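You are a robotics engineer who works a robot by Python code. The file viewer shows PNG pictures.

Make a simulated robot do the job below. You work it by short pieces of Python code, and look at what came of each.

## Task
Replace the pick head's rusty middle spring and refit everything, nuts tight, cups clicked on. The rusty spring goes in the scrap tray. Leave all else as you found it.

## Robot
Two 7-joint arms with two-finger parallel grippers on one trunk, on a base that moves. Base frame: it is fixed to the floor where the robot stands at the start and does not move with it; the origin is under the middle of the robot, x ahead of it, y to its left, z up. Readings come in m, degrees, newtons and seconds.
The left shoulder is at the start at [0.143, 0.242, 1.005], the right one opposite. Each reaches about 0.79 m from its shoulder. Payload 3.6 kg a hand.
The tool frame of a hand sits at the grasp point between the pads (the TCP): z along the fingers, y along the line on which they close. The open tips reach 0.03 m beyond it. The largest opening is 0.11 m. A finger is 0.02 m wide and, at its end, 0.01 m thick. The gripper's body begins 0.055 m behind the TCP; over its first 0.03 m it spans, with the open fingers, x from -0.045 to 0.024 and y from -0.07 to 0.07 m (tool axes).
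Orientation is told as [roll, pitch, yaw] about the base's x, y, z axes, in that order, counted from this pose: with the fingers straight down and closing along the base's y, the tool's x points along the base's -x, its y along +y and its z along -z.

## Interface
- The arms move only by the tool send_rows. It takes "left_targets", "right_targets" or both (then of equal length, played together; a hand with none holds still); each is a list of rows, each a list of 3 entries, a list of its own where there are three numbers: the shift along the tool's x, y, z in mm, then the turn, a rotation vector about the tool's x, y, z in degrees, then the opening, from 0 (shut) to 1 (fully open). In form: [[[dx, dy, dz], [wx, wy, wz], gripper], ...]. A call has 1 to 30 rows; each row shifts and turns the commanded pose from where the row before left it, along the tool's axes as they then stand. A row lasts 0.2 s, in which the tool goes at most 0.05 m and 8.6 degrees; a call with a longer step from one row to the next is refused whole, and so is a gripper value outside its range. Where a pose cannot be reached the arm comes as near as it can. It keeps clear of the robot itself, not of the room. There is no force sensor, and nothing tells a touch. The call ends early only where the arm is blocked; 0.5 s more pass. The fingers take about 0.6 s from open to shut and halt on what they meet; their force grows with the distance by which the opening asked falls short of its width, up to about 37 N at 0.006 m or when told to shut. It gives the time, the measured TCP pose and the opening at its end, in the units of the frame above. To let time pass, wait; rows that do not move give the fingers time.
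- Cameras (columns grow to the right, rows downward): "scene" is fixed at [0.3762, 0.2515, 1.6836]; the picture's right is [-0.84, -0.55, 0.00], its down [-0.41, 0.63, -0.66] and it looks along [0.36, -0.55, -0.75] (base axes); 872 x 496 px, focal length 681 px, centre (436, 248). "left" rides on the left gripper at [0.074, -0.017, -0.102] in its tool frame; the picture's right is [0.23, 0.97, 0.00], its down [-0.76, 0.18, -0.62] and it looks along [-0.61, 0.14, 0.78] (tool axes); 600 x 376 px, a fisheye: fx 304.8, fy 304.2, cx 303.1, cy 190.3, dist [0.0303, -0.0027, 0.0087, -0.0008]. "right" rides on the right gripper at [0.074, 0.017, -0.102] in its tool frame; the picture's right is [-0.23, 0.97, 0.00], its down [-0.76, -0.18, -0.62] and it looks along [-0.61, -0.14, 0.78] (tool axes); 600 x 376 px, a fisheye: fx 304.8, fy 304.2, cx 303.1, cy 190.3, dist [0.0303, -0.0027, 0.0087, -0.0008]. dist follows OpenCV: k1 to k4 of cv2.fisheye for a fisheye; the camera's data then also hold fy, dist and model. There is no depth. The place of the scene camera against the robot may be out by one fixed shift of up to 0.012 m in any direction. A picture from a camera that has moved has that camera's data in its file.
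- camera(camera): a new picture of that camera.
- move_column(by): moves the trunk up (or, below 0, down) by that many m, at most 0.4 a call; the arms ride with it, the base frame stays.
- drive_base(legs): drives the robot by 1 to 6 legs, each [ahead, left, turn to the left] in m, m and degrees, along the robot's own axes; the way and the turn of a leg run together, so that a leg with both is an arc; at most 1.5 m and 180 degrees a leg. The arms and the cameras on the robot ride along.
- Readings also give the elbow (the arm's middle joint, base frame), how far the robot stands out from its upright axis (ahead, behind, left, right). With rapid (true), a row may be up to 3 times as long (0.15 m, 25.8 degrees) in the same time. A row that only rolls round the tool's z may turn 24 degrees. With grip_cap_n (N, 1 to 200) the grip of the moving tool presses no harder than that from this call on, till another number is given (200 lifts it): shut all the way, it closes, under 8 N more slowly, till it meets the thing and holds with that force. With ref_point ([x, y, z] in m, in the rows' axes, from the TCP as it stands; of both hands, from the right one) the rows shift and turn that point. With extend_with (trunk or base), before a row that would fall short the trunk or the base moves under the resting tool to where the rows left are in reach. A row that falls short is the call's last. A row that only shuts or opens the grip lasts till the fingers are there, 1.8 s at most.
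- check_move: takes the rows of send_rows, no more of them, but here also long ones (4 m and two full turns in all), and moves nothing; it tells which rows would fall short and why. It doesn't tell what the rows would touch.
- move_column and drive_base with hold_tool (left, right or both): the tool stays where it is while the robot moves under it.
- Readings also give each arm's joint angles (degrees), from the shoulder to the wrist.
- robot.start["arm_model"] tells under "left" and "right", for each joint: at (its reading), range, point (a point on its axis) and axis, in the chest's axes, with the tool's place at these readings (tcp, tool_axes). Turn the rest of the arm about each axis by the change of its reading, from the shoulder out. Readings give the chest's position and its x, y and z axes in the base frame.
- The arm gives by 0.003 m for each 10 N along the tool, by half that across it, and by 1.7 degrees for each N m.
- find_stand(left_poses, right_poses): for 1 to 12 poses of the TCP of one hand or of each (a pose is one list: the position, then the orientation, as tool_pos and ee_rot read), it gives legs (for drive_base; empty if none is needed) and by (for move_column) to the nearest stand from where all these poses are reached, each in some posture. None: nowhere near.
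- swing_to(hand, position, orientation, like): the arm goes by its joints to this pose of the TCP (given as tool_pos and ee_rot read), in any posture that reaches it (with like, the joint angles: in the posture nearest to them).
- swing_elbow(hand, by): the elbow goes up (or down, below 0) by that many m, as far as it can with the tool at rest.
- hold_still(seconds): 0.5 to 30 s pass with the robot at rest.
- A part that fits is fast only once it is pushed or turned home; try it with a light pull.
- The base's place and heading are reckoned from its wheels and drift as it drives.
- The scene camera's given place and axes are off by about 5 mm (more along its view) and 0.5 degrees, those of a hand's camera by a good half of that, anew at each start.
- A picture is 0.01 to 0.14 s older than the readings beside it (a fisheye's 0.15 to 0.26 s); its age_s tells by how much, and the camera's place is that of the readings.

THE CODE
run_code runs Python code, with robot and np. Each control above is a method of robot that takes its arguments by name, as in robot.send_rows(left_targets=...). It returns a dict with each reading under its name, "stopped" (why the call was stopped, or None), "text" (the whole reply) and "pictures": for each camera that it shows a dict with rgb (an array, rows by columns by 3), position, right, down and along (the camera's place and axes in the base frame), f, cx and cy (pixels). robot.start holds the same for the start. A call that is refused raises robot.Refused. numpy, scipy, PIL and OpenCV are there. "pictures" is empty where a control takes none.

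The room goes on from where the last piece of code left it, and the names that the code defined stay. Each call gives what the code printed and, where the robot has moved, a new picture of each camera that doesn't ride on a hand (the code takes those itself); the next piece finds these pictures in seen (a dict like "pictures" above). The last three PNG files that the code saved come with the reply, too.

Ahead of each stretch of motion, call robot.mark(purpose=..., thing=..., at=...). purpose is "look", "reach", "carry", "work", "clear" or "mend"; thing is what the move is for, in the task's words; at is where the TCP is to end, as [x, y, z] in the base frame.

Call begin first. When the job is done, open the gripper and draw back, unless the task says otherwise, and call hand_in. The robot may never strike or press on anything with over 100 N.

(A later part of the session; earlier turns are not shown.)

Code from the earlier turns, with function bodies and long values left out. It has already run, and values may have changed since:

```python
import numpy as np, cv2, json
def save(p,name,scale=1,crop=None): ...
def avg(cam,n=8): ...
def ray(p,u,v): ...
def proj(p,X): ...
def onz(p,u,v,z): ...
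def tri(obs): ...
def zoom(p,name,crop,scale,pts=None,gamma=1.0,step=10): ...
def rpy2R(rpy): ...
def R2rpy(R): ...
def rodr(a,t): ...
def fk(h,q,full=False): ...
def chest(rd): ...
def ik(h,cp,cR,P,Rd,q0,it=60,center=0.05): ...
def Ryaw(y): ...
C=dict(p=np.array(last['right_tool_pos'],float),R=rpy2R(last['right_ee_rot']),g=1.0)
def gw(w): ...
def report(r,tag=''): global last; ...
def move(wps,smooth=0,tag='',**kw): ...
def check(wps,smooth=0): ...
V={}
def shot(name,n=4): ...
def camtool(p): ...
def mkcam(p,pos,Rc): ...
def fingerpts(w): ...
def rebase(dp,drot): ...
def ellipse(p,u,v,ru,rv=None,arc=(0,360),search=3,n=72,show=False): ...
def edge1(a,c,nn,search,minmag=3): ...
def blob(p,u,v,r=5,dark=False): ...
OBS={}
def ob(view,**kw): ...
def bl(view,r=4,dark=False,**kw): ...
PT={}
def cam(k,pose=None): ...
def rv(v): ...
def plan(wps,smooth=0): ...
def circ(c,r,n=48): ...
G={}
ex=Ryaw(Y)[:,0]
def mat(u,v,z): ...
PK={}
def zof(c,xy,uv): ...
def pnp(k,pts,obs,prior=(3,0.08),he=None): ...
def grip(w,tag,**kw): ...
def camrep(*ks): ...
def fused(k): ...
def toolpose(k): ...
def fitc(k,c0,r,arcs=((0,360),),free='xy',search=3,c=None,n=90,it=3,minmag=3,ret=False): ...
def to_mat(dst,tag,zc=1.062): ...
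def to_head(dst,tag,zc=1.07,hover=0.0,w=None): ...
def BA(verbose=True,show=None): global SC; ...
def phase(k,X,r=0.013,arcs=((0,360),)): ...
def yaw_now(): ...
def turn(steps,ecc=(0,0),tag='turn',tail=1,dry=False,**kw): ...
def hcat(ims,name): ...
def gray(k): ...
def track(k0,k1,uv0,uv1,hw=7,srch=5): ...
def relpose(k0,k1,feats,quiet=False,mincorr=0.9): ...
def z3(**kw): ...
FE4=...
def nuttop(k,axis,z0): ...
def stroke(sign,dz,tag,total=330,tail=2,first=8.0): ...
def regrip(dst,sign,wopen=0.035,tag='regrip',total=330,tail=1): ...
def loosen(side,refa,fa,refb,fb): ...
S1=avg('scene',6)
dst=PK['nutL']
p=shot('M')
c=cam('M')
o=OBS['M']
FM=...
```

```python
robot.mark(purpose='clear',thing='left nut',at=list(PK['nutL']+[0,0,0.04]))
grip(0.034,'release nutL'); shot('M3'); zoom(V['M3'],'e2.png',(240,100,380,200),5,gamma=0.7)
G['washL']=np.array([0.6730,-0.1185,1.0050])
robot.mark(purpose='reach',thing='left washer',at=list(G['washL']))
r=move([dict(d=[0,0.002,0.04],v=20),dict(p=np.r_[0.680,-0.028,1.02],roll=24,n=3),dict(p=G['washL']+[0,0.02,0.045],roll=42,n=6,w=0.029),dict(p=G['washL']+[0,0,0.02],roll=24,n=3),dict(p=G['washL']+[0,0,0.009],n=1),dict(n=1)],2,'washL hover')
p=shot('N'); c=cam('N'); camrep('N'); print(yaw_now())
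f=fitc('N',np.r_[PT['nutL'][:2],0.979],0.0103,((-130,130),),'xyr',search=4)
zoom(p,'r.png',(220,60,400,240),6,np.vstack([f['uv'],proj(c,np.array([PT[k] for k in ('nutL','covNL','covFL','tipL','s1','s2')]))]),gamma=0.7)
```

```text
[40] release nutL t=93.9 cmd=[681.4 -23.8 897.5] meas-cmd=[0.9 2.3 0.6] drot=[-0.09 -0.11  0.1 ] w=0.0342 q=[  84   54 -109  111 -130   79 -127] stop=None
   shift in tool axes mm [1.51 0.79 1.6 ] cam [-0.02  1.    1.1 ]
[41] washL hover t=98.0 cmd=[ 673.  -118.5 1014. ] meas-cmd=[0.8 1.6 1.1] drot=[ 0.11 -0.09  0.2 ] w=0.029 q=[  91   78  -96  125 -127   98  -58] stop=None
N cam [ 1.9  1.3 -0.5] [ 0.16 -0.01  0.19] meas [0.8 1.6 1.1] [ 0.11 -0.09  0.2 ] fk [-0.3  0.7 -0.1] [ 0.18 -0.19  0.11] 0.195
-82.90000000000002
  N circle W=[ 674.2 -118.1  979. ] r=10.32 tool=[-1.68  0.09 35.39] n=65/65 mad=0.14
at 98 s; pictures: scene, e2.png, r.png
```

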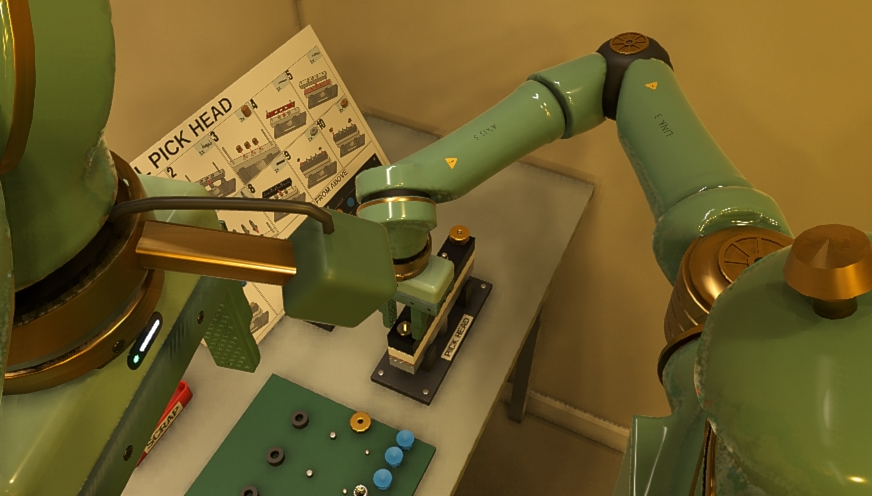

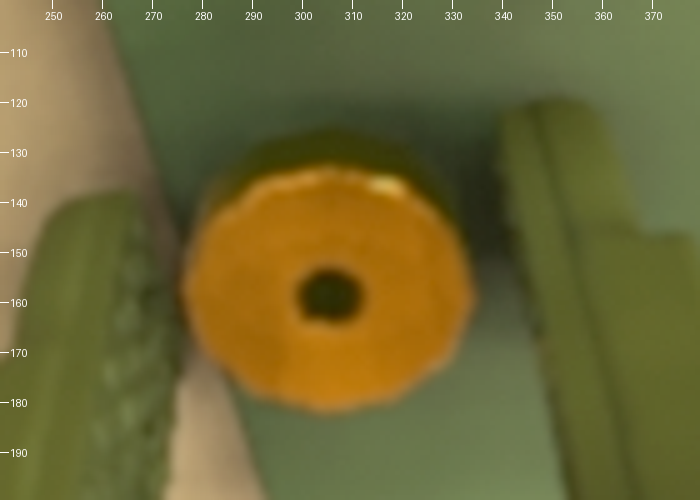

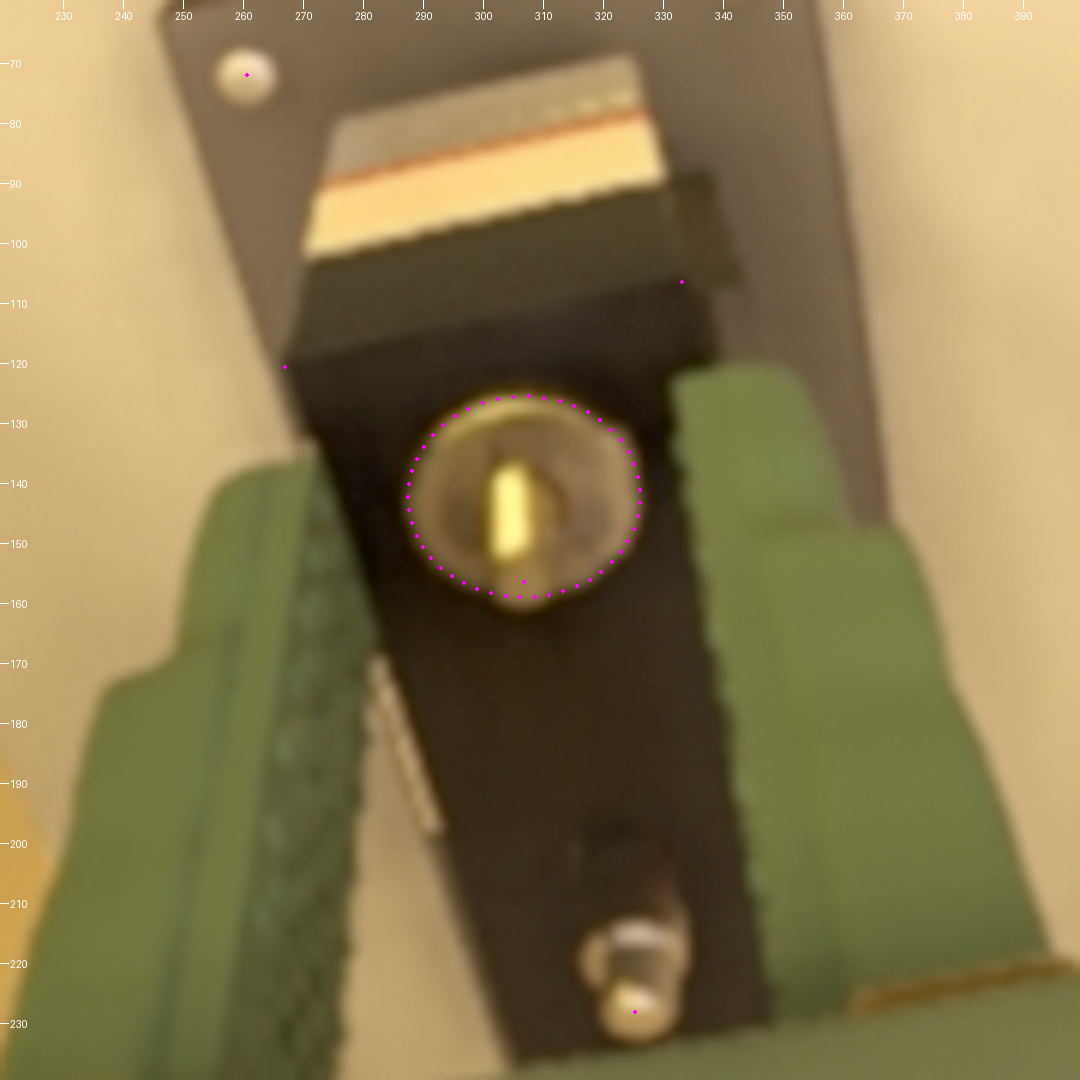

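```python
ob('N',s2=(260.4,72.1),covNL=(266.8,120.4),covFL=(334,106),nutL=(306.5,156.5),tipL=(325.7,228))
G['washL']=np.r_[C['p'][:2],1.0048]-0.0014*ex
r=move([dict(p=G['washL']+[0,0,0.003],n=1),dict(p=G['washL'],n=1),dict(n=1)],0,'washL pre'); shot('N1')
d=grip(0.012,'washL grip'); shot('N2')
FN=[(260.4,72.1,.873),(325,70,.92),(276,80,.92),(271,101,.956),(329,89,.956),(300,95,.956),(300,84,.94),(325,222,.993),(247,62,.871),(355,75,.871),(360,105,.871)]
relpose('N','N1',FN,mincorr=0.8);relpose('N','N2',FN,mincorr=0.8)
robot.mark(purpose='carry',thing='left washer',at=list(np.r_[PT['pegA'][:2],0.904]))
r=move([dict(d=[0,0,0.016],v=5),dict(d=[0,0,0.010],v=10),dict(n=2)],0,'washL lift'); shot('N3')
hcat([zoom(V[k],'t2.png',(265,75,350,185),6,gamma=0.7) for k in ('N1','N2','N3')],'t2.png')
```

```text
[42] washL pre t=98.7 cmd=[ 673.2 -119.9 1004.8] meas-cmd=[1.2 1.3 1.2] drot=[ 0.11 -0.09  0.2 ] w=0.0292 q=[  90   78  -97  125 -127   97  -58] stop=None
[43] washL grip t=99.5 cmd=[ 673.2 -119.9 1004.8] meas-cmd=[0.8 1.  1.2] drot=[0.1  0.01 0.2 ] w=0.0187 q=[  90   78  -97  125 -127   97  -58] stop=None
   shift in tool axes mm [-0.25 -0.43 -0.  ] cam [-1.19 -0.15  0.3 ]
  N1 vs N: n=11/11 rms=0.08 T=[ 674.68 -118.35 1008.54] T-cmd=[1.5  1.54 3.74] sd=[0.09 0.13 0.17]
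  N2 vs N: n=11/11 rms=0.08 T=[ 674.42 -118.54 1006.8 ] T-cmd=[1.25 1.35 2.  ] sd=[0.09 0.12 0.16]
[44] washL lift t=101.0 cmd=[ 673.2 -119.9 1030.8] meas-cmd=[1.3 1.1 1.4] drot=[ 0.11 -0.09  0.2 ] w=0.0183 q=[  93   78  -95  126 -126  102  -61] stop=None
at 101 s; pictures: scene, t2.png
```

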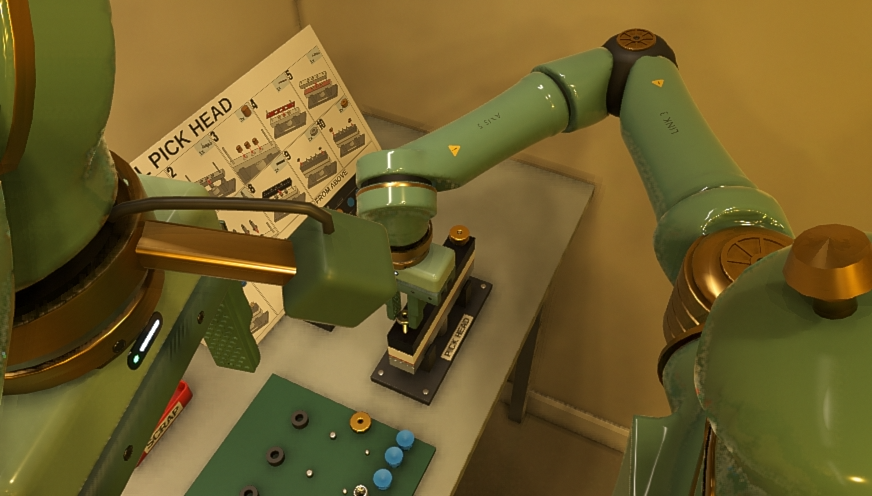

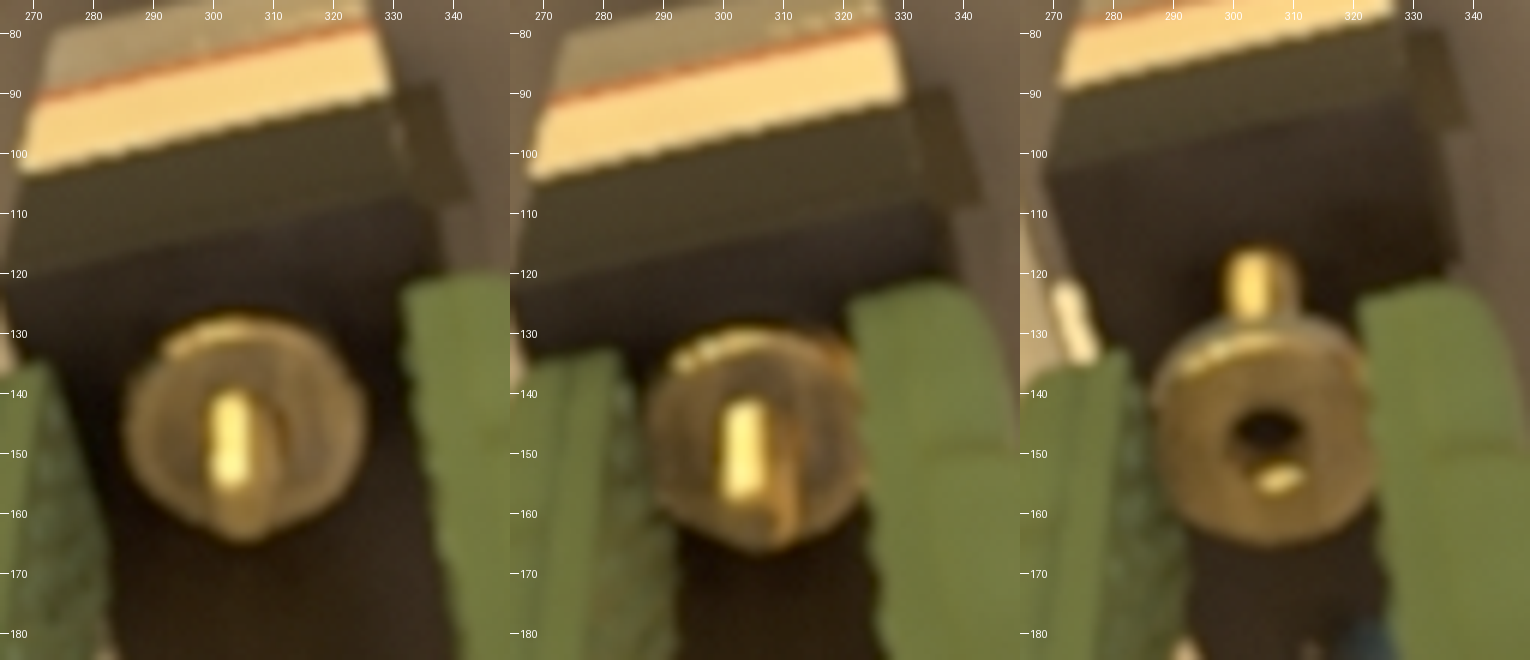

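```python
def inhand(k,zt,r,arcs,free='xy',x0=(0,0),search=3):
    T,Rt=toolpose(k); return fitc(k,T+Rt@np.array([x0[0],x0[1],zt])/1000,r,arcs,free,search=search)
f=inhand('N2',27.5,0.0103,((-60,60),(120,160),(200,240))); f=inhand('N3',27.5,0.0103,((120,240),))
dst=np.r_[PT['pegA'][:2],0.936]-[0.0018,0.001,0]
r=move([dict(p=np.r_[0.660,-0.07,1.04],v=26),dict(p=dst+[0.006,-0.02,0.065]),dict(p=dst+[0,0,0.02],v=28),dict(p=dst,v=12),dict(n=2)],2,'pegA hover')
p=shot('O'); c=cam('O'); camrep('O')
f=inhand('O',27.5,0.0103,((120,240),))
zoom(p,'r.png',(240,0,480,240),6,np.vstack([f['uv'],proj(c,np.array([PT[k] for k in ('pegA','pegB','sp1','sp2','sp3','spr','kL','kM')]))]),gamma=0.7)
```

```text
N2 circle W=[ 674.3 -118.4  979.3] r=10.30 tool=[ 0.09 -0.18 27.5 ] n=45/50 mad=0.21
  N3 circle W=[ 674.  -119.4 1004.3] r=10.30 tool=[-0.17 -0.13 27.5 ] n=30/30 mad=0.20
[45] pegA hover t=104.3 cmd=[591.8  78.8 936. ] meas-cmd=[ 1.5  0.8 -1.2] drot=[ 0.11 -0.09  0.2 ] w=0.0183 q=[  79   39  -99  121 -140   96  -21] stop=None
O cam [ 3.5 -1.5  0.1] [ 0.05 -0.15  0.27] meas [ 1.5  0.8 -1.2] [ 0.11 -0.09  0.2 ] fk [ 1.9  0.5 -0.2] [ 0.2  -0.19  0.24] 0.194
  O circle W=[593.6  79.2 908.1] r=10.30 tool=[ 0.2 -0.2 27.5] n=29/30 mad=0.25
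at 104 s; pictures: scene, r.png
```

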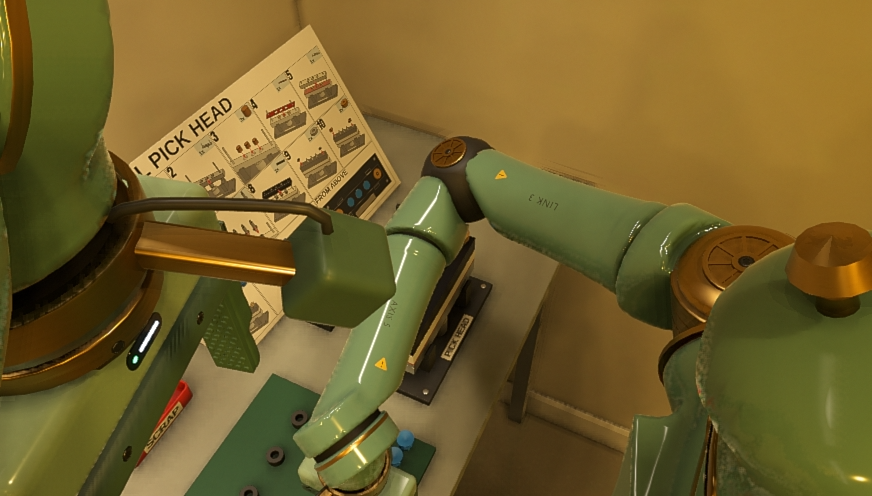

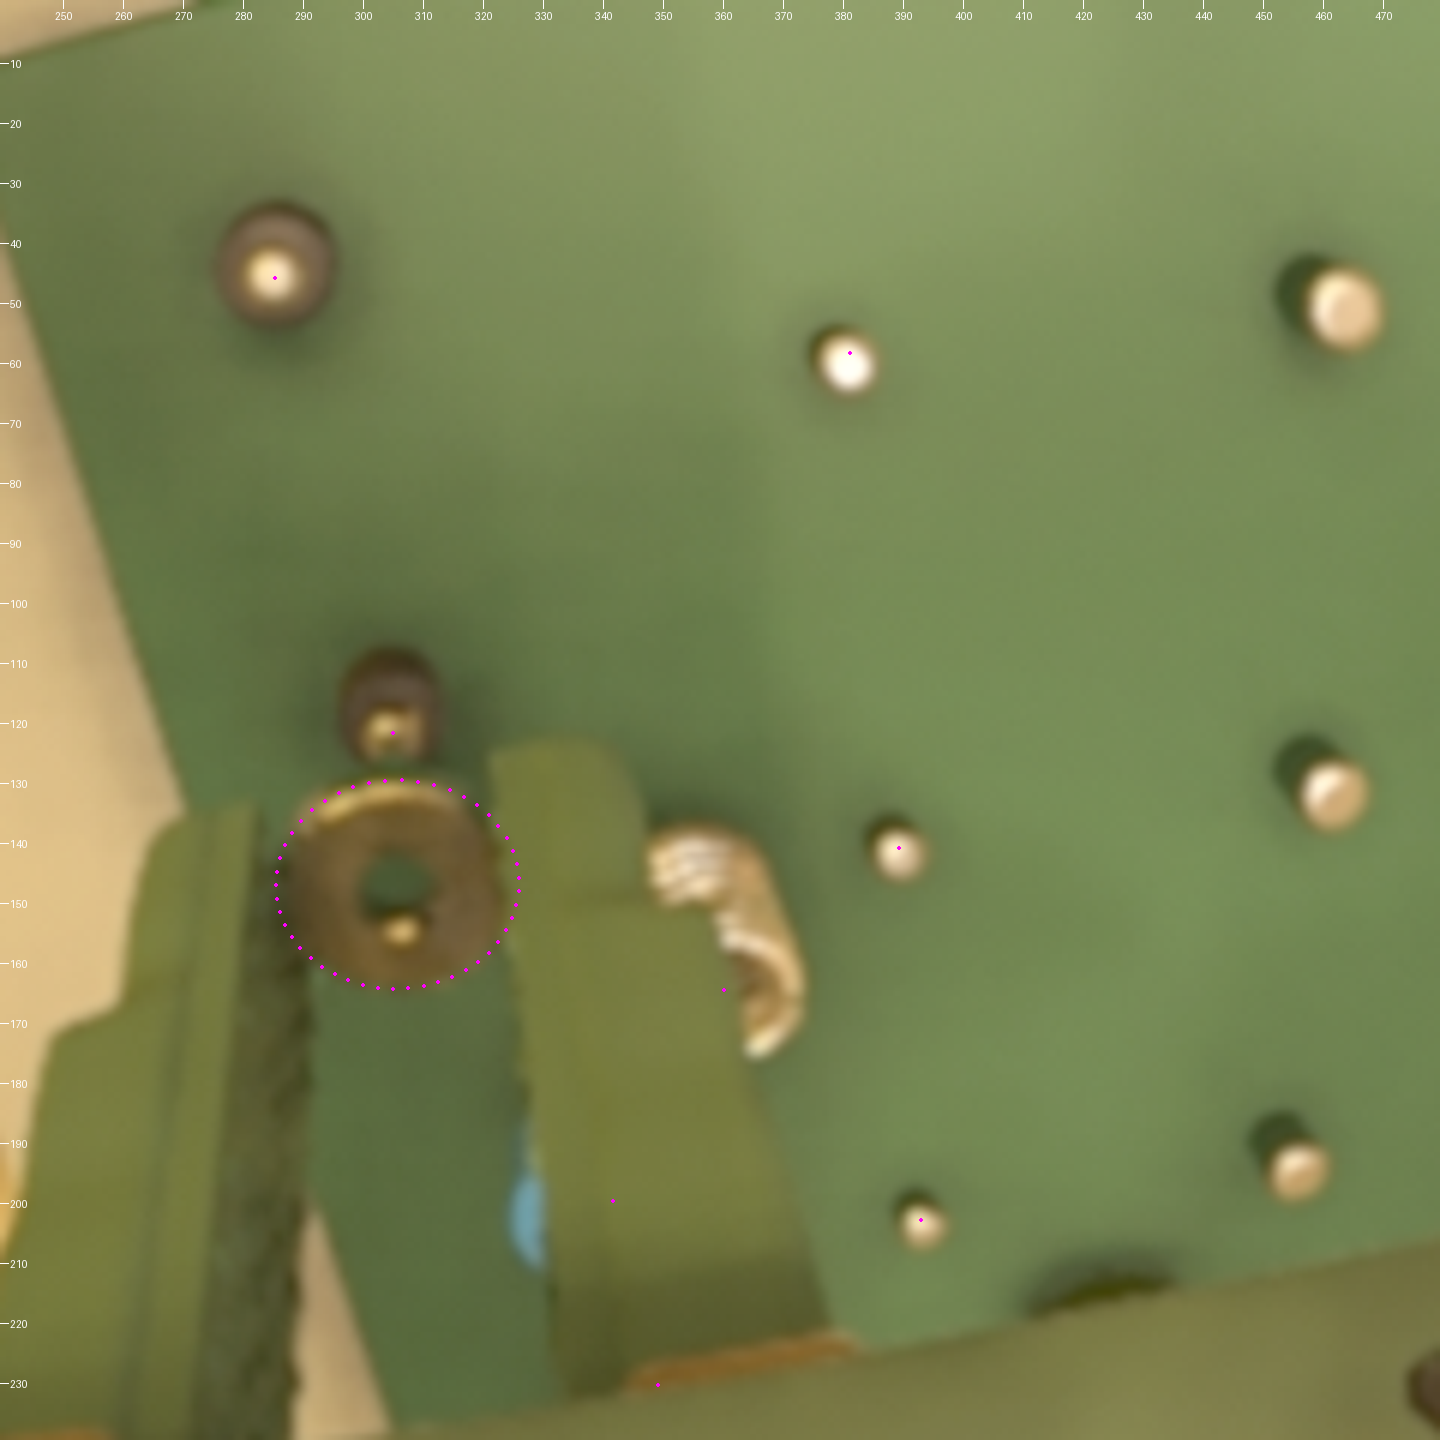

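```python
ob('O',pegA=(304.8,122),pegB=(284.9,45.3),sp3=(381,60),sp2=(389.5,141.5),sp1=(393.4,203.5),cp3=(463.6,50.9),cp2=(461.8,131.9),cp1=(455.8,194.8))
BA(show=('pegA','pegB','nutL','nutR','spr','r1','tipL','tipM','tipR','covNL','covFL','covNR'))
f=inhand('O',27.5,0.0103,((120,240),)); hand=f['tool']/1000
print('pedestal',zof(cam('O'),PT['pegA'],(304.7,118.5)),zof(cam('E'),PT['pegA'],(249,47.5)))
def offs(k,target,hand):
    T,Rt=toolpose(k); d=(np.array(target)-(T+Rt@hand)); print('  target - held part (mm)',(d*1000).round(2)); return d
d=offs('O',PT['pegA'],hand)
FO=[(284.9,44,.876),(381,60,.872),(389.5,141,.872),(393,203,.872),(462,50,.873),(461,130,.873),(455,193,.873),(262,105,.866),(245,50,.866),(255,6,.866)]
r=move([dict(p=C['p']+[d[0],d[1],-0.016],v=8),dict(d=[0,0,-0.007],n=2),dict(n=2)],0,'pegA near'); shot('O1')
relpose('O','O1',FO,mincorr=0.8); d=offs('O1',PT['pegA'],hand)
zoom(V['O1'],'r.png',(265,100,350,185),10,gamma=0.6)
```

```text
HE [ 3.87 -0.99 -4.36 -0.11  0.2   0.06] sd [0.29 0.22 1.15 0.06 0.07 0.08] finger {'x': np.float64(0.00981568602330644), 'z': np.float64(0.029773643025427808)}
A [ 0.28  1.21 -1.22 -0.05 -0.    0.1 ] vs cmd [ 1.4 -0.5 -0.5] {}
B [ 0.75 -0.26  0.23 -0.06 -0.06 -0.  ] vs cmd [0.5 0.3 0.3] {'nutR': [0.2, 0.9]}
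v0 [-1.27 -0.57  1.9  -0.01  0.2   0.01] vs cmd [1.  1.  0.1] {}
C [-0.44  0.04 -0.23  0.01  0.02  0.01] vs cmd [ 0.5 -0.   0.2] {}
D [ 0.14  0.17 -0.37 -0.   -0.   -0.04] vs cmd [ 1.6  0.  -0.2] {}
J [ 0.65 -0.17  0.01  0.   -0.04  0.6 ] vs cmd [ 1.1 -0.1  0.5] {}
E [-0.54 -0.19 -0.15  0.01  0.01  0.01] vs cmd [1.7 0.6 0.9] {}
H [-0.1  -0.06  1.06 -0.01  0.01 -0.  ] vs cmd [ 0.9  0.2 -0.5] {}
H3 [-0.45 -0.26 -0.49  0.01  0.   -0.02] vs cmd [ 1.9  0.7 -1.5] {}
F [-0.66  0.25 -0.26  0.    0.   -0.01] vs cmd [ 0.4  1.8 -0. ] {}
K4 [ 0.12 -0.3   1.    0.03  0.02 -0.46] vs cmd [1.6 1.  1.7] {}
K2 [-0.02 -0.34  0.8   0.1  -0.02 -0.05] vs cmd [1.5 0.9 0.5] {'spr': [0.2, 1.2]}
K3 [ 0.79  0.25 -0.33  0.01 -0.   -0.01] vs cmd [2.  0.9 0.3] {}
I2 [-0.25 -0.52  0.44 -0.   -0.   -0.  ] vs cmd [ 1.6 -0.1 -0.6] {}
E2 [-0.34 -0.32  0.23 -0.   -0.    0.01] vs cmd [ 1.5  0.2 -1.4] {}
M [-0.64 -0.51  0.16 -0.01  0.01  0.04] vs cmd [2.  2.1 0.4] {}
N [-0.05 -0.27 -0.27  0.02 -0.02 -0.02] vs cmd [0.8 1.7 0.1] {}
O [ 0.07  0.11 -0.63  0.03  0.05 -0.  ] vs cmd [ 2.   0.2 -1.1] {}
nutL [ 674.  -117.6  993.7] [0.2 0.2 1.2]
covNL [ 654.4 -104.6  975. ] [0.2 0.2 1.2]
covFL [ 689.7 -100.1  975. ] [0.2 0.2 1.2]
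covNR [ 679.7 -297.4  975.9] [0.5 0.8 1.4]
r1 [753.3  15.7 878.7] [0.4 0.4 1.3]
nutR [ 694.4 -278.9  994.9] [0.3 0.6 1.3]
spr [624.6  53.4 890.1] [0.3 0.3 1.2]
pegA [593.6  79.9 879.1] [0.3 0.3 1.2]
pegB [587.7 126.4 879.3] [0.4 0.4 1.2]
tipL [ 680.4 -165.   997.2] [0.2 0.2 1.2]
tipM [ 684.6 -198.9  997.7] [0.3 0.3 1.2]
tipR [ 689.1 -232.1  997.8] [0.9 0.9 1.7]
  O circle W=[593.7  79.3 907.4] r=10.30 tool=[ 0.2  -0.19 27.5 ] n=29/30 mad=0.24
pedestal 0.8739442772498828 0.8744129923331054
  target - held part (mm) [ -0.1    0.66 -28.33]
[46] pegA near t=105.8 cmd=[591.7  79.5 913. ] meas-cmd=[ 1.4  1.  -0.5] drot=[ 0.11 -0.09  0.2 ] w=0.0183 q=[  77   38 -100  119 -142   94  -20] stop=None
  O1 vs O: n=7/10 rms=0.11 T=[593.23  79.94 912.58] T-cmd=[ 1.49  0.44 -0.42] sd=[0.11 0.1  0.17]
  target - held part (mm) [ 0.59 -0.2  -5.99]
at 106 s; pictures: scene, r.png
```

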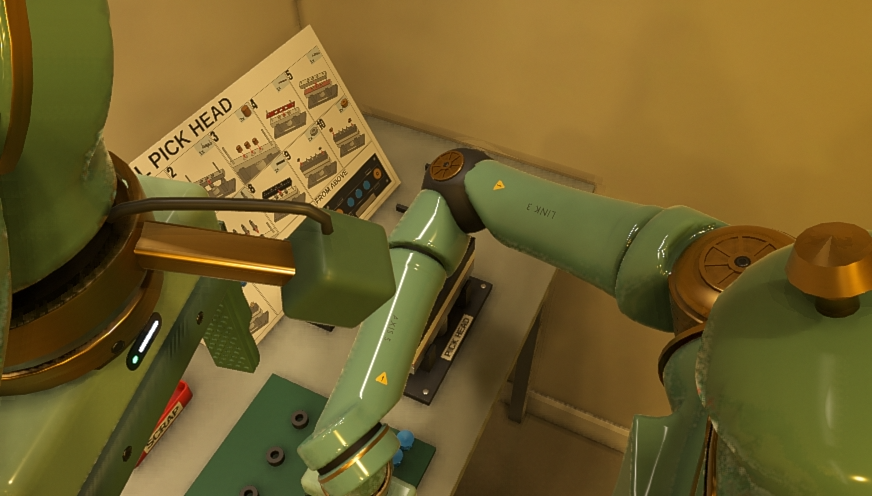

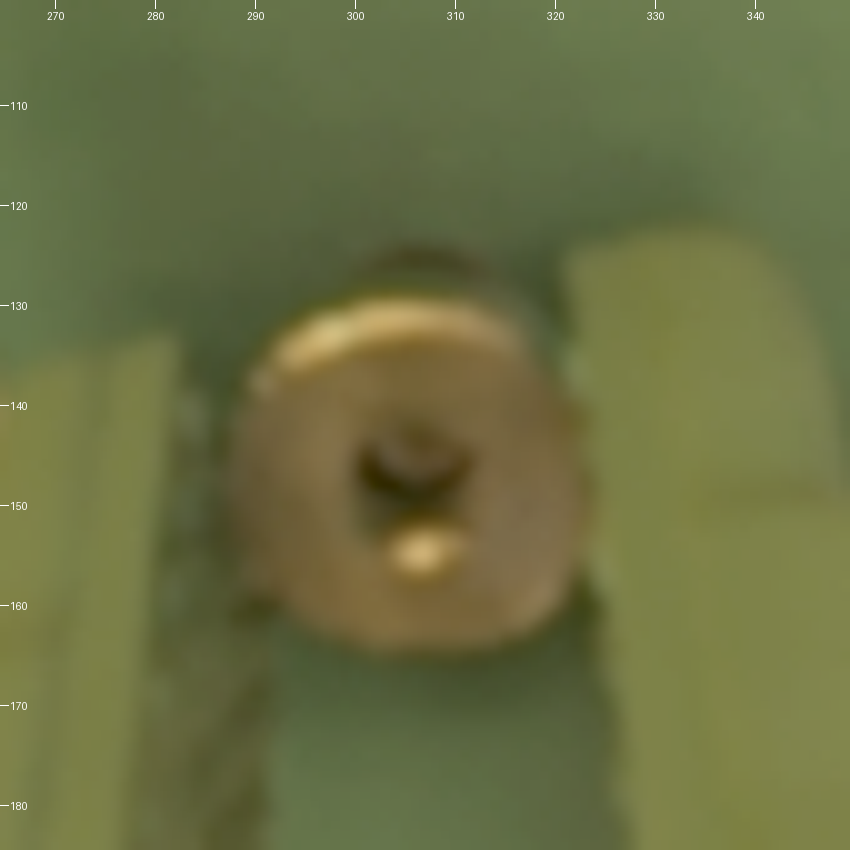

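```python
r=move([dict(d=[0.0005,-0.0001,-0.002],n=1),dict(d=[0,0,-0.0055],n=2),dict(n=2)],0,'pegA on'); shot('O2')
relpose('O','O2',FO,mincorr=0.7); d=offs('O2',PT['pegA'],hand); f=inhand('O2',27.5,0.0103,((120,240),))
zoom(V['O2'],'r.png',(265,100,350,185),10,gamma=0.6)
```

```text
[47] pegA on t=106.9 cmd=[592.2  79.4 905.5] meas-cmd=[ 0.4 -0.5  0.3] drot=[ 0.11 -0.09  0.2 ] w=0.0183 q=[  76   38 -101  118 -142   93  -20] stop=None
  O2 vs O: n=7/10 rms=0.20 T=[593.33  79.53 906.02] T-cmd=[1.09 0.12 0.52] sd=[0.12 0.11 0.17]
  target - held part (mm) [0.48 0.25 0.58]
  O2 circle W=[593.4  79.5 878.5] r=10.30 tool=[-0.05  0.09 27.5 ] n=30/30 mad=0.25
at 107 s; pictures: scene, r.png
```

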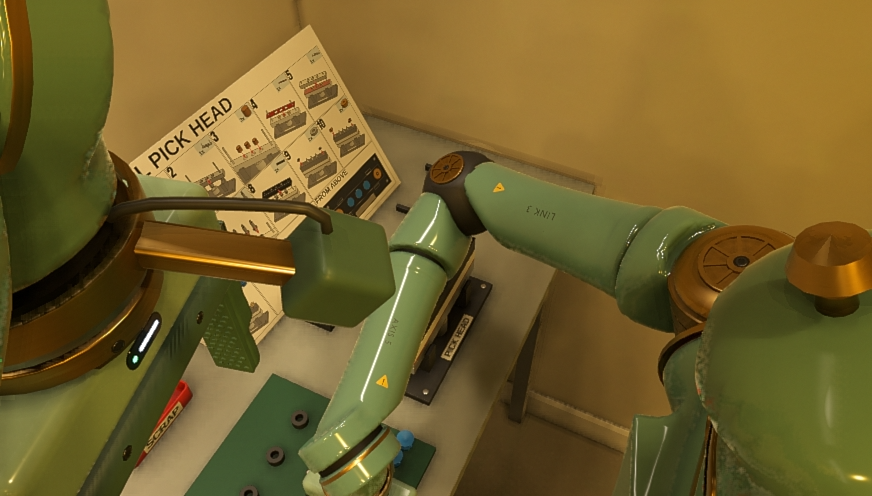

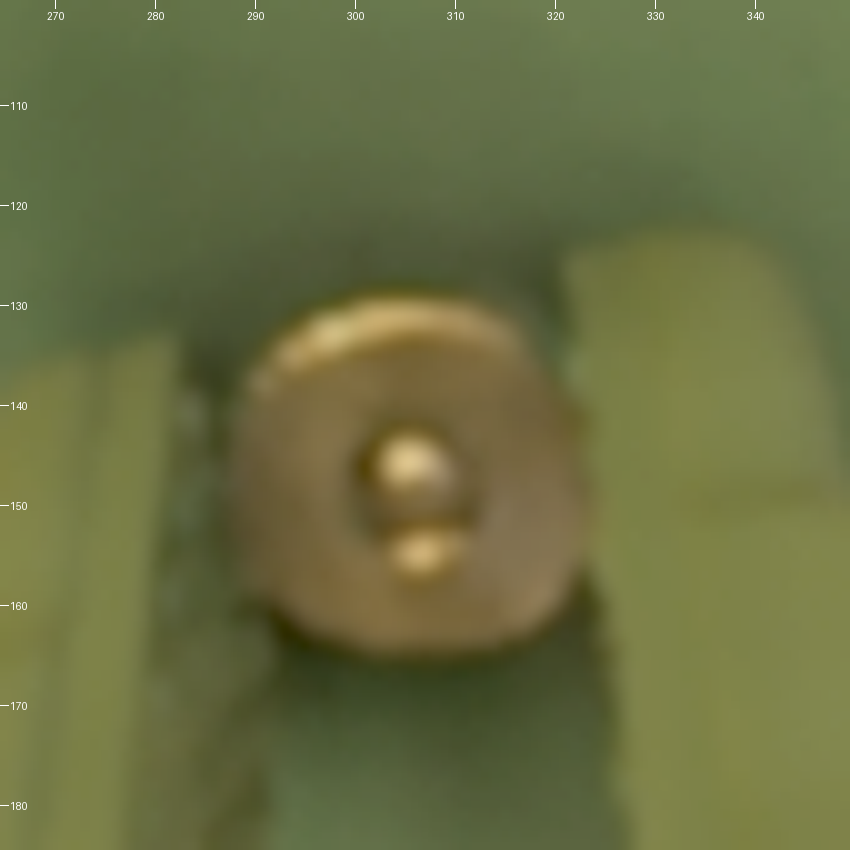

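```python
PK['washL']=C['p'].copy()
robot.mark(purpose='clear',thing='left washer',at=list(C['p']+[0,0,0.05]))
grip(0.028,'release washL'); shot('O3'); zoom(V['O3'],'e2.png',(265,100,350,185),5,gamma=0.6)
G['nutR']=np.array([0.6944-0.0012,-0.2789-0.0008,1.0120])
robot.mark(purpose='reach',thing='right nut',at=list(G['nutR']))
wp=[dict(d=[0,0,0.045],v=22),dict(p=np.r_[0.615,0.035,1.04],roll=32,n=4),dict(p=np.r_[0.665,-0.11,1.075],roll=48,n=6,w=0.037),dict(p=G['nutR']+[0,0.02,0.055],roll=56,n=7),dict(p=G['nutR']+[0,0,0.03],roll=24,n=3),dict(n=2)]
check(wp,2)
r=move(wp,2,'nutR hover'); print(yaw_now())
p=shot('P'); c=cam('P'); camrep('P')
zoom(p,'r.png',(0,0,600,260),3,proj(c,np.vstack([circ(PT['nutR'],.013)]+[PT[k] for k in ('nutR','covNR','s3','tipL','tipM','tipR','nutL')])),gamma=0.7,step=20)
f=fitc('P',PT['nutR']-[0,0,.0005],0.0132,((80,280),),'xyr',search=4)
```

```text
[48] release washL t=107.5 cmd=[592.2  79.4 905.5] meas-cmd=[ 0.7 -0.3 -0.2] drot=[ 0.22 -0.17  0.3 ] w=0.0285 q=[  76   38 -101  118 -142   93  -20] stop=None
   shift in tool axes mm [0.16 0.32 0.5 ] cam [0.16 0.32 0.4 ]
27 every row is in reach
[49] nutR hover t=113.0 cmd=[ 693.2 -279.7 1042. ] meas-cmd=[2.  1.3 1.5] drot=[-0.04 -0.13 -0.1 ] w=0.0374 q=[  80   98  -82  114 -122  100   68] stop=None
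117.09999999999997
P cam [1.7 1.1 0.6] [-0.06 -0.17 -0.16] meas [2.  1.3 1.5] [-0.04 -0.13 -0.1 ] fk [ 1.3 -0.   0.8] [-0.02 -0.19 -0.16] 0.193
  P circle W=[ 694.2 -278.1  994.4] r=13.21 tool=[-0.18  0.48 48.74] n=50/50 mad=0.17
at 113 s; pictures: scene, e2.png, r.png
```

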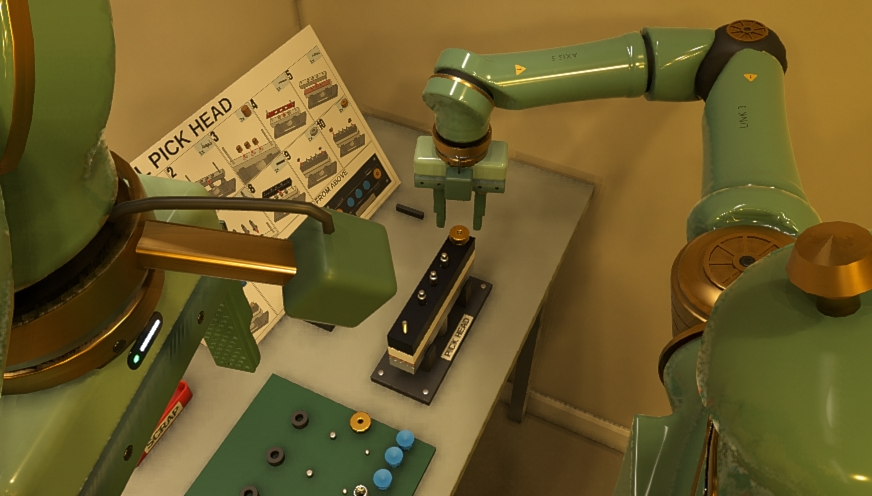

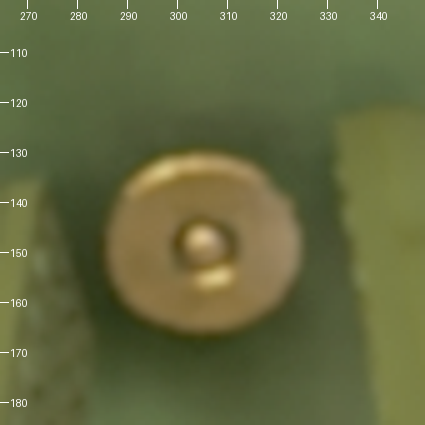

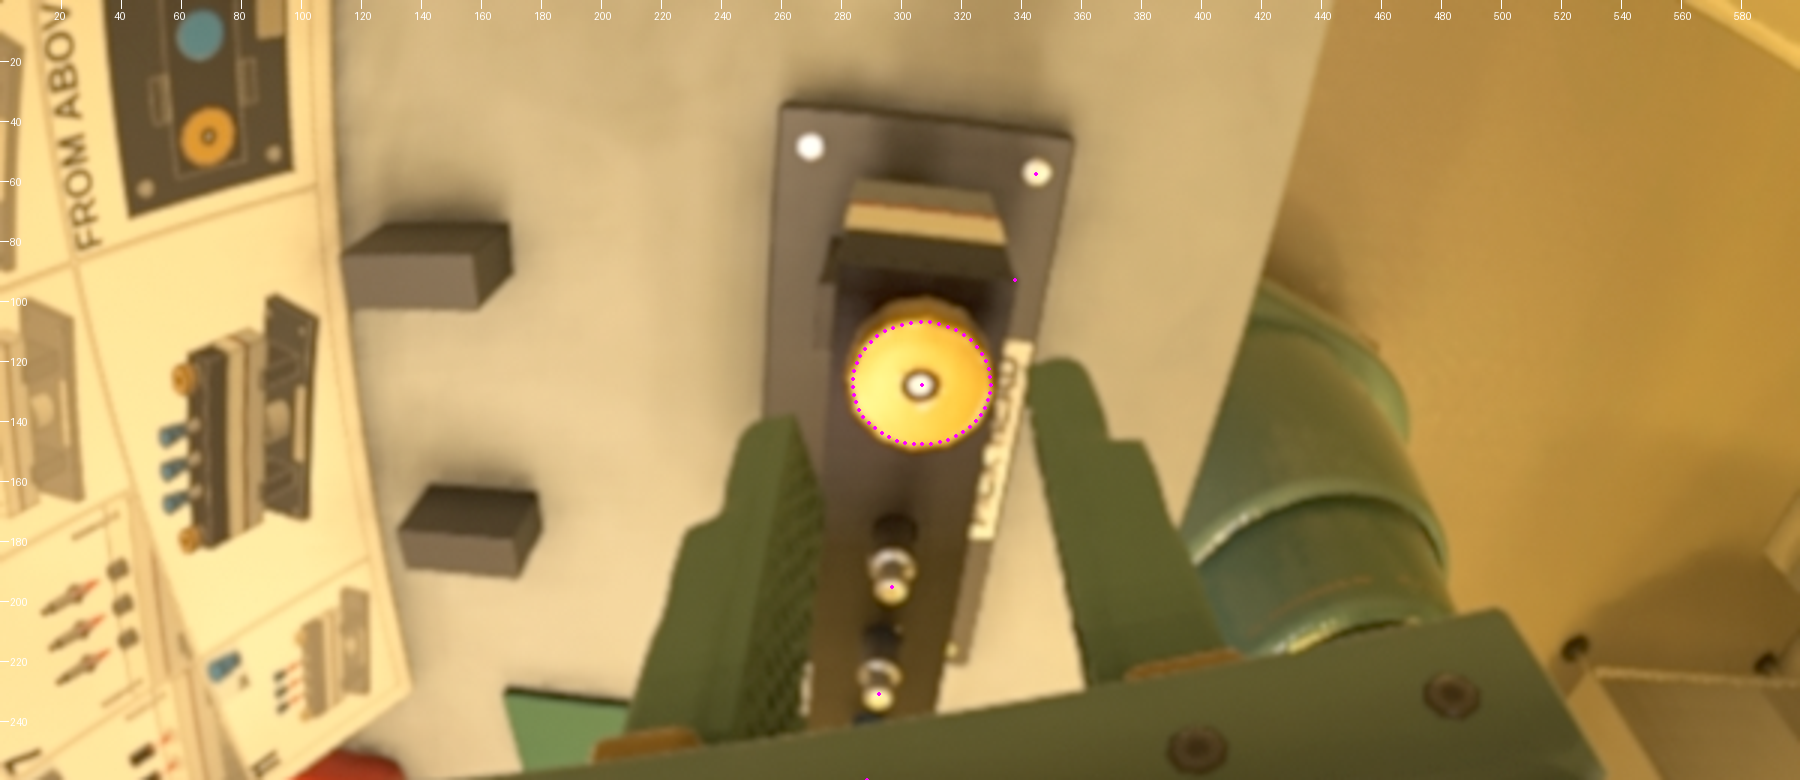

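```python
ob('P',**z3(nutR=(920,385),covNR=(1016,282),tipR=(891,591),tipM=(878,698),lab4=(1032,343),lab1=(992,540),mat1=(503,692))); bl('P',r=6,**z3(s3=(1036,172),s4=(810,146)))
ob('H3',s4=(348.5,121)); ob('K3',**z3(s4=(1415,450),kR=(535,232),kM=(455,187),kL=(360,148),spr=(294,64),pegA=(219,109),pegB=(108,62),sp1=(511,49),mat2=(563,327),mat3=(74,101)))
ob('P',**z3(bB1=(342,257),bB2=(474,254),bB3=(480,309),bA1=(398,530),bA2=(526,525),bA3=(519,578)))
ob('K4',**z3(bB2=(498,636),bB3=(565,636),bB1=(514,727))); ob('K2',**z3(bB2=(303,421),bB3=(350,438),bB1=(286,524),bA2=(597,558),bA3=(644,573),bA1=(556,650)))
ob('S',bA3=(335.2,309.3),bA2=(328,319),bA1=(299,306.7),bB3=(372,255.7),bB2=(366,264.3),bB1=(338.3,254))
G['nutR']=G['nutR']+[-0.0003,0,0]
r=move([dict(p=G['nutR'],roll=95,n=12),dict(n=1)],1,'nutR pre'); print(yaw_now())
p=shot('Q'); f=fitc('Q',PT['nutR']-[0,0,.001],0.0132,((80,280),),'xyr',search=4)
d=grip(0.016,'nutR grip'); p=shot('R0a'); camrep('Q','R0a')
zoom(p,'r.png',(0,0,600,260),3,gamma=0.7,step=20)
```

```text
[50] nutR pre t=116.2 cmd=[ 692.9 -279.7 1012. ] meas-cmd=[ 1.6  1.5 -0.8] drot=[-0.06 -0.13 -0.  ] w=0.0374 q=[  81   97  -87  113 -121   94  166] stop=None
22.10000000000001
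  Q circle W=[ 694.4 -279.9  993.9] r=13.21 tool=[ 1.19 -1.82 17.5 ] n=49/50 mad=0.16
[51] nutR grip t=116.8 cmd=[ 692.9 -279.7 1012. ] meas-cmd=[ 1.3 -0.5  0.7] drot=[-0.09 -0.04 -0.3 ] w=0.0262 q=[  81   97  -87  113 -121   94  166] stop=None
   shift in tool axes mm [ 1.03 -1.74 -1.5 ] cam [-0.25 -1.51 -0.7 ]
Q cam [ 3.2  1.4 -0.6] [-0.11 -0.01 -0.05] meas [ 1.6  1.5 -0.8] [-0.06 -0.13 -0.  ] fk [1.4 2.3 1. ] [-0.09 -0.17 -0.01] 0.192
R0a cam [ 4.  -0.1  0.1] [-0.14  0.01 -0.15] meas [ 1.3 -0.5  0.7] [-0.09 -0.04 -0.3 ] fk [0.9 0.5 0.9] [-0.14 -0.1  -0.16] 0.192
at 117 s; pictures: scene, r.png
```

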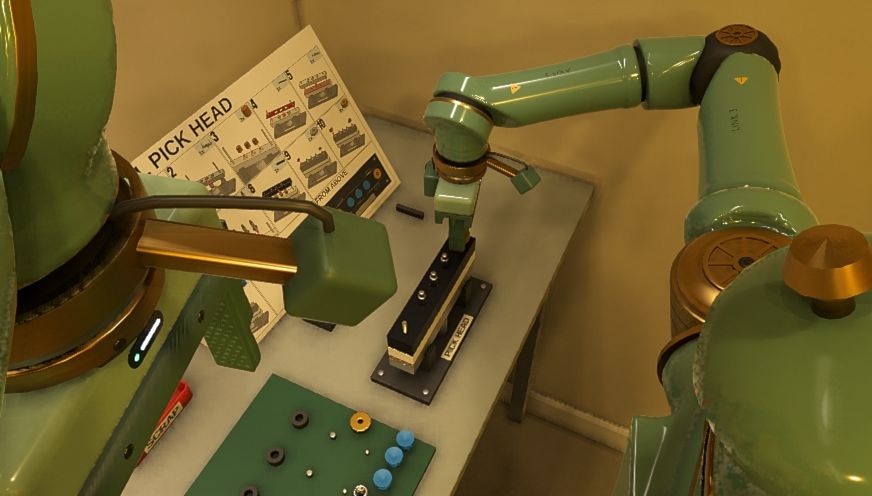

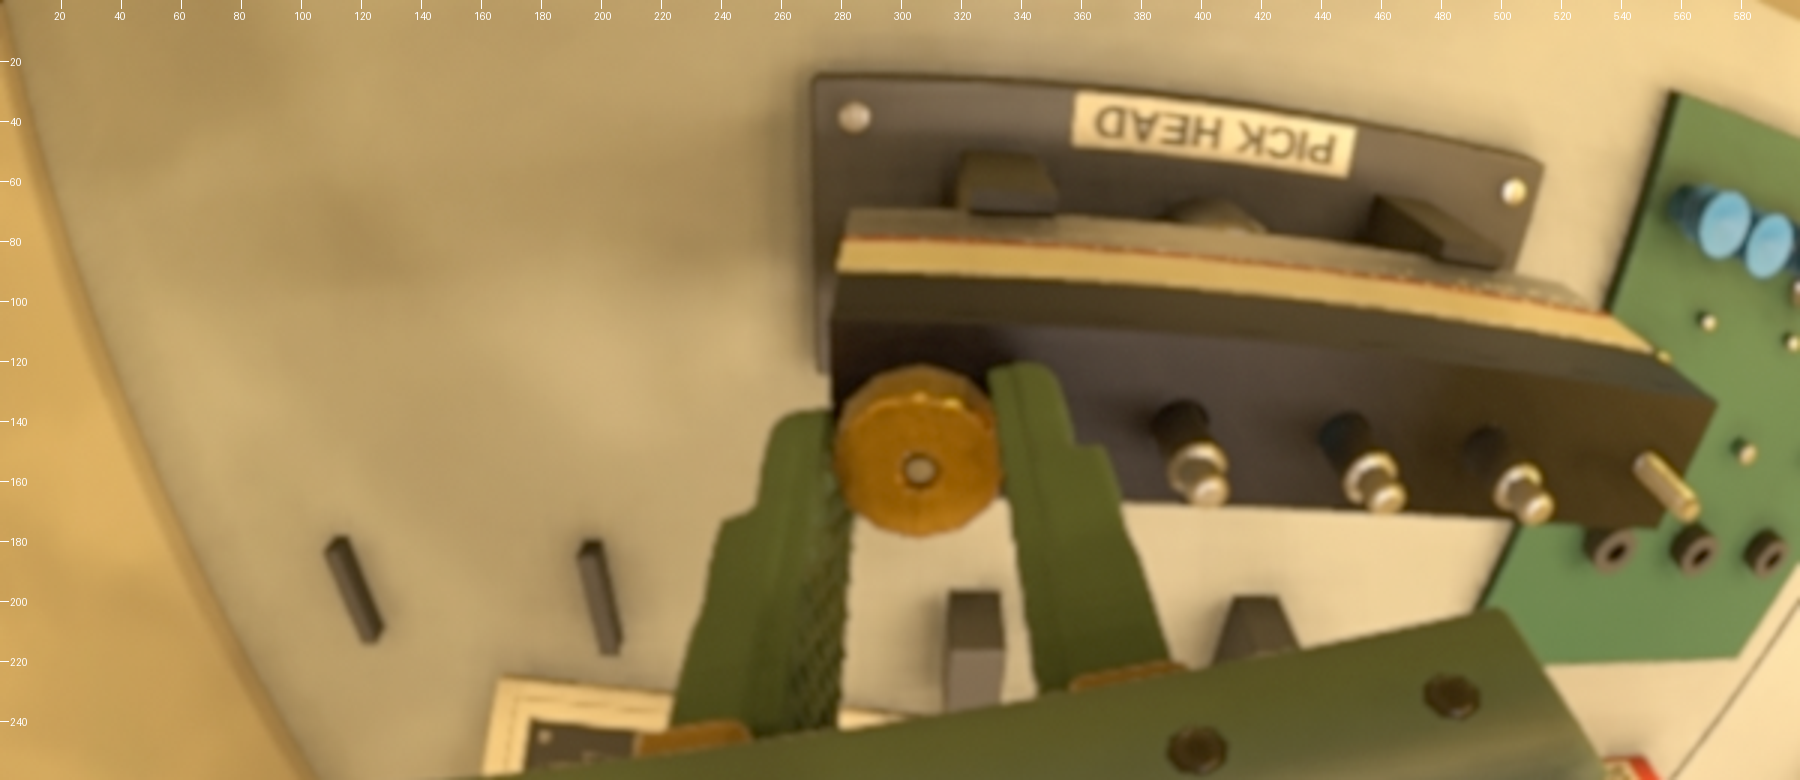

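```python
ob('R0a',**z3(nutR=(919,469),covNR=(830,318),covNL=(1718,404),tipR=(1209,491),tipM=(1386,499),tipL=(1537,508),nutL=(1688,508),lab4=(1075,92),lab3=(1072,145),lab2=(1349,178),lab1=(1356,127),s3=(854,117),mat2=(1676,92),kR=(1725,225),kM=(1770,245),bB2=(945,650),bB3=(1004,649),r1=(1614,551),r2=(1696,553),r3=(1768,556)))
bl('R0a',**z3(s2=(1514,191),sp1=(1709,322),cp1=(1747,453)))
robot.mark(purpose='work',thing='right nut',at=list(G['nutR']))
move([dict(d=-0.0013*C['R'][:,1],roll=-4,n=1)],0,'centre')
turn([-12]+[-23.2]*13+[-12.4],ecc=(0.85,0),tag='R0 stroke',tail=2)
p=shot('R0b'); camrep('R0b'); print(yaw_now())
zoom(p,'r.png',(0,0,600,260),3,gamma=0.7,step=20)
```

```text
[52] centre t=117.4 cmd=[ 693.4 -280.9 1012. ] meas-cmd=[0.9 0.8 0.7] drot=[-0.14 -0.18 -0.3 ] w=0.0262 q=[  80   97  -87  113 -121   94  162] stop=None
[53] R0 stroke t=120.8 cmd=[ 693.5 -281.4 1012. ] meas-cmd=[2.1 0.3 1. ] drot=[ 0.1  -0.01  0.1 ] w=0.0262 q=[  60   98  -69  113 -118   90 -163] stop=None
R0b cam [4.3 0.2 1. ] [ 0.15 -0.11  0.01] meas [2.1 0.3 1. ] [ 0.1  -0.01  0.1 ] fk [1.8 1.3 0.7] [ 0.14 -0.1   0.11] 0.191
-7.899999999999991
at 121 s; pictures: scene, r.png
```

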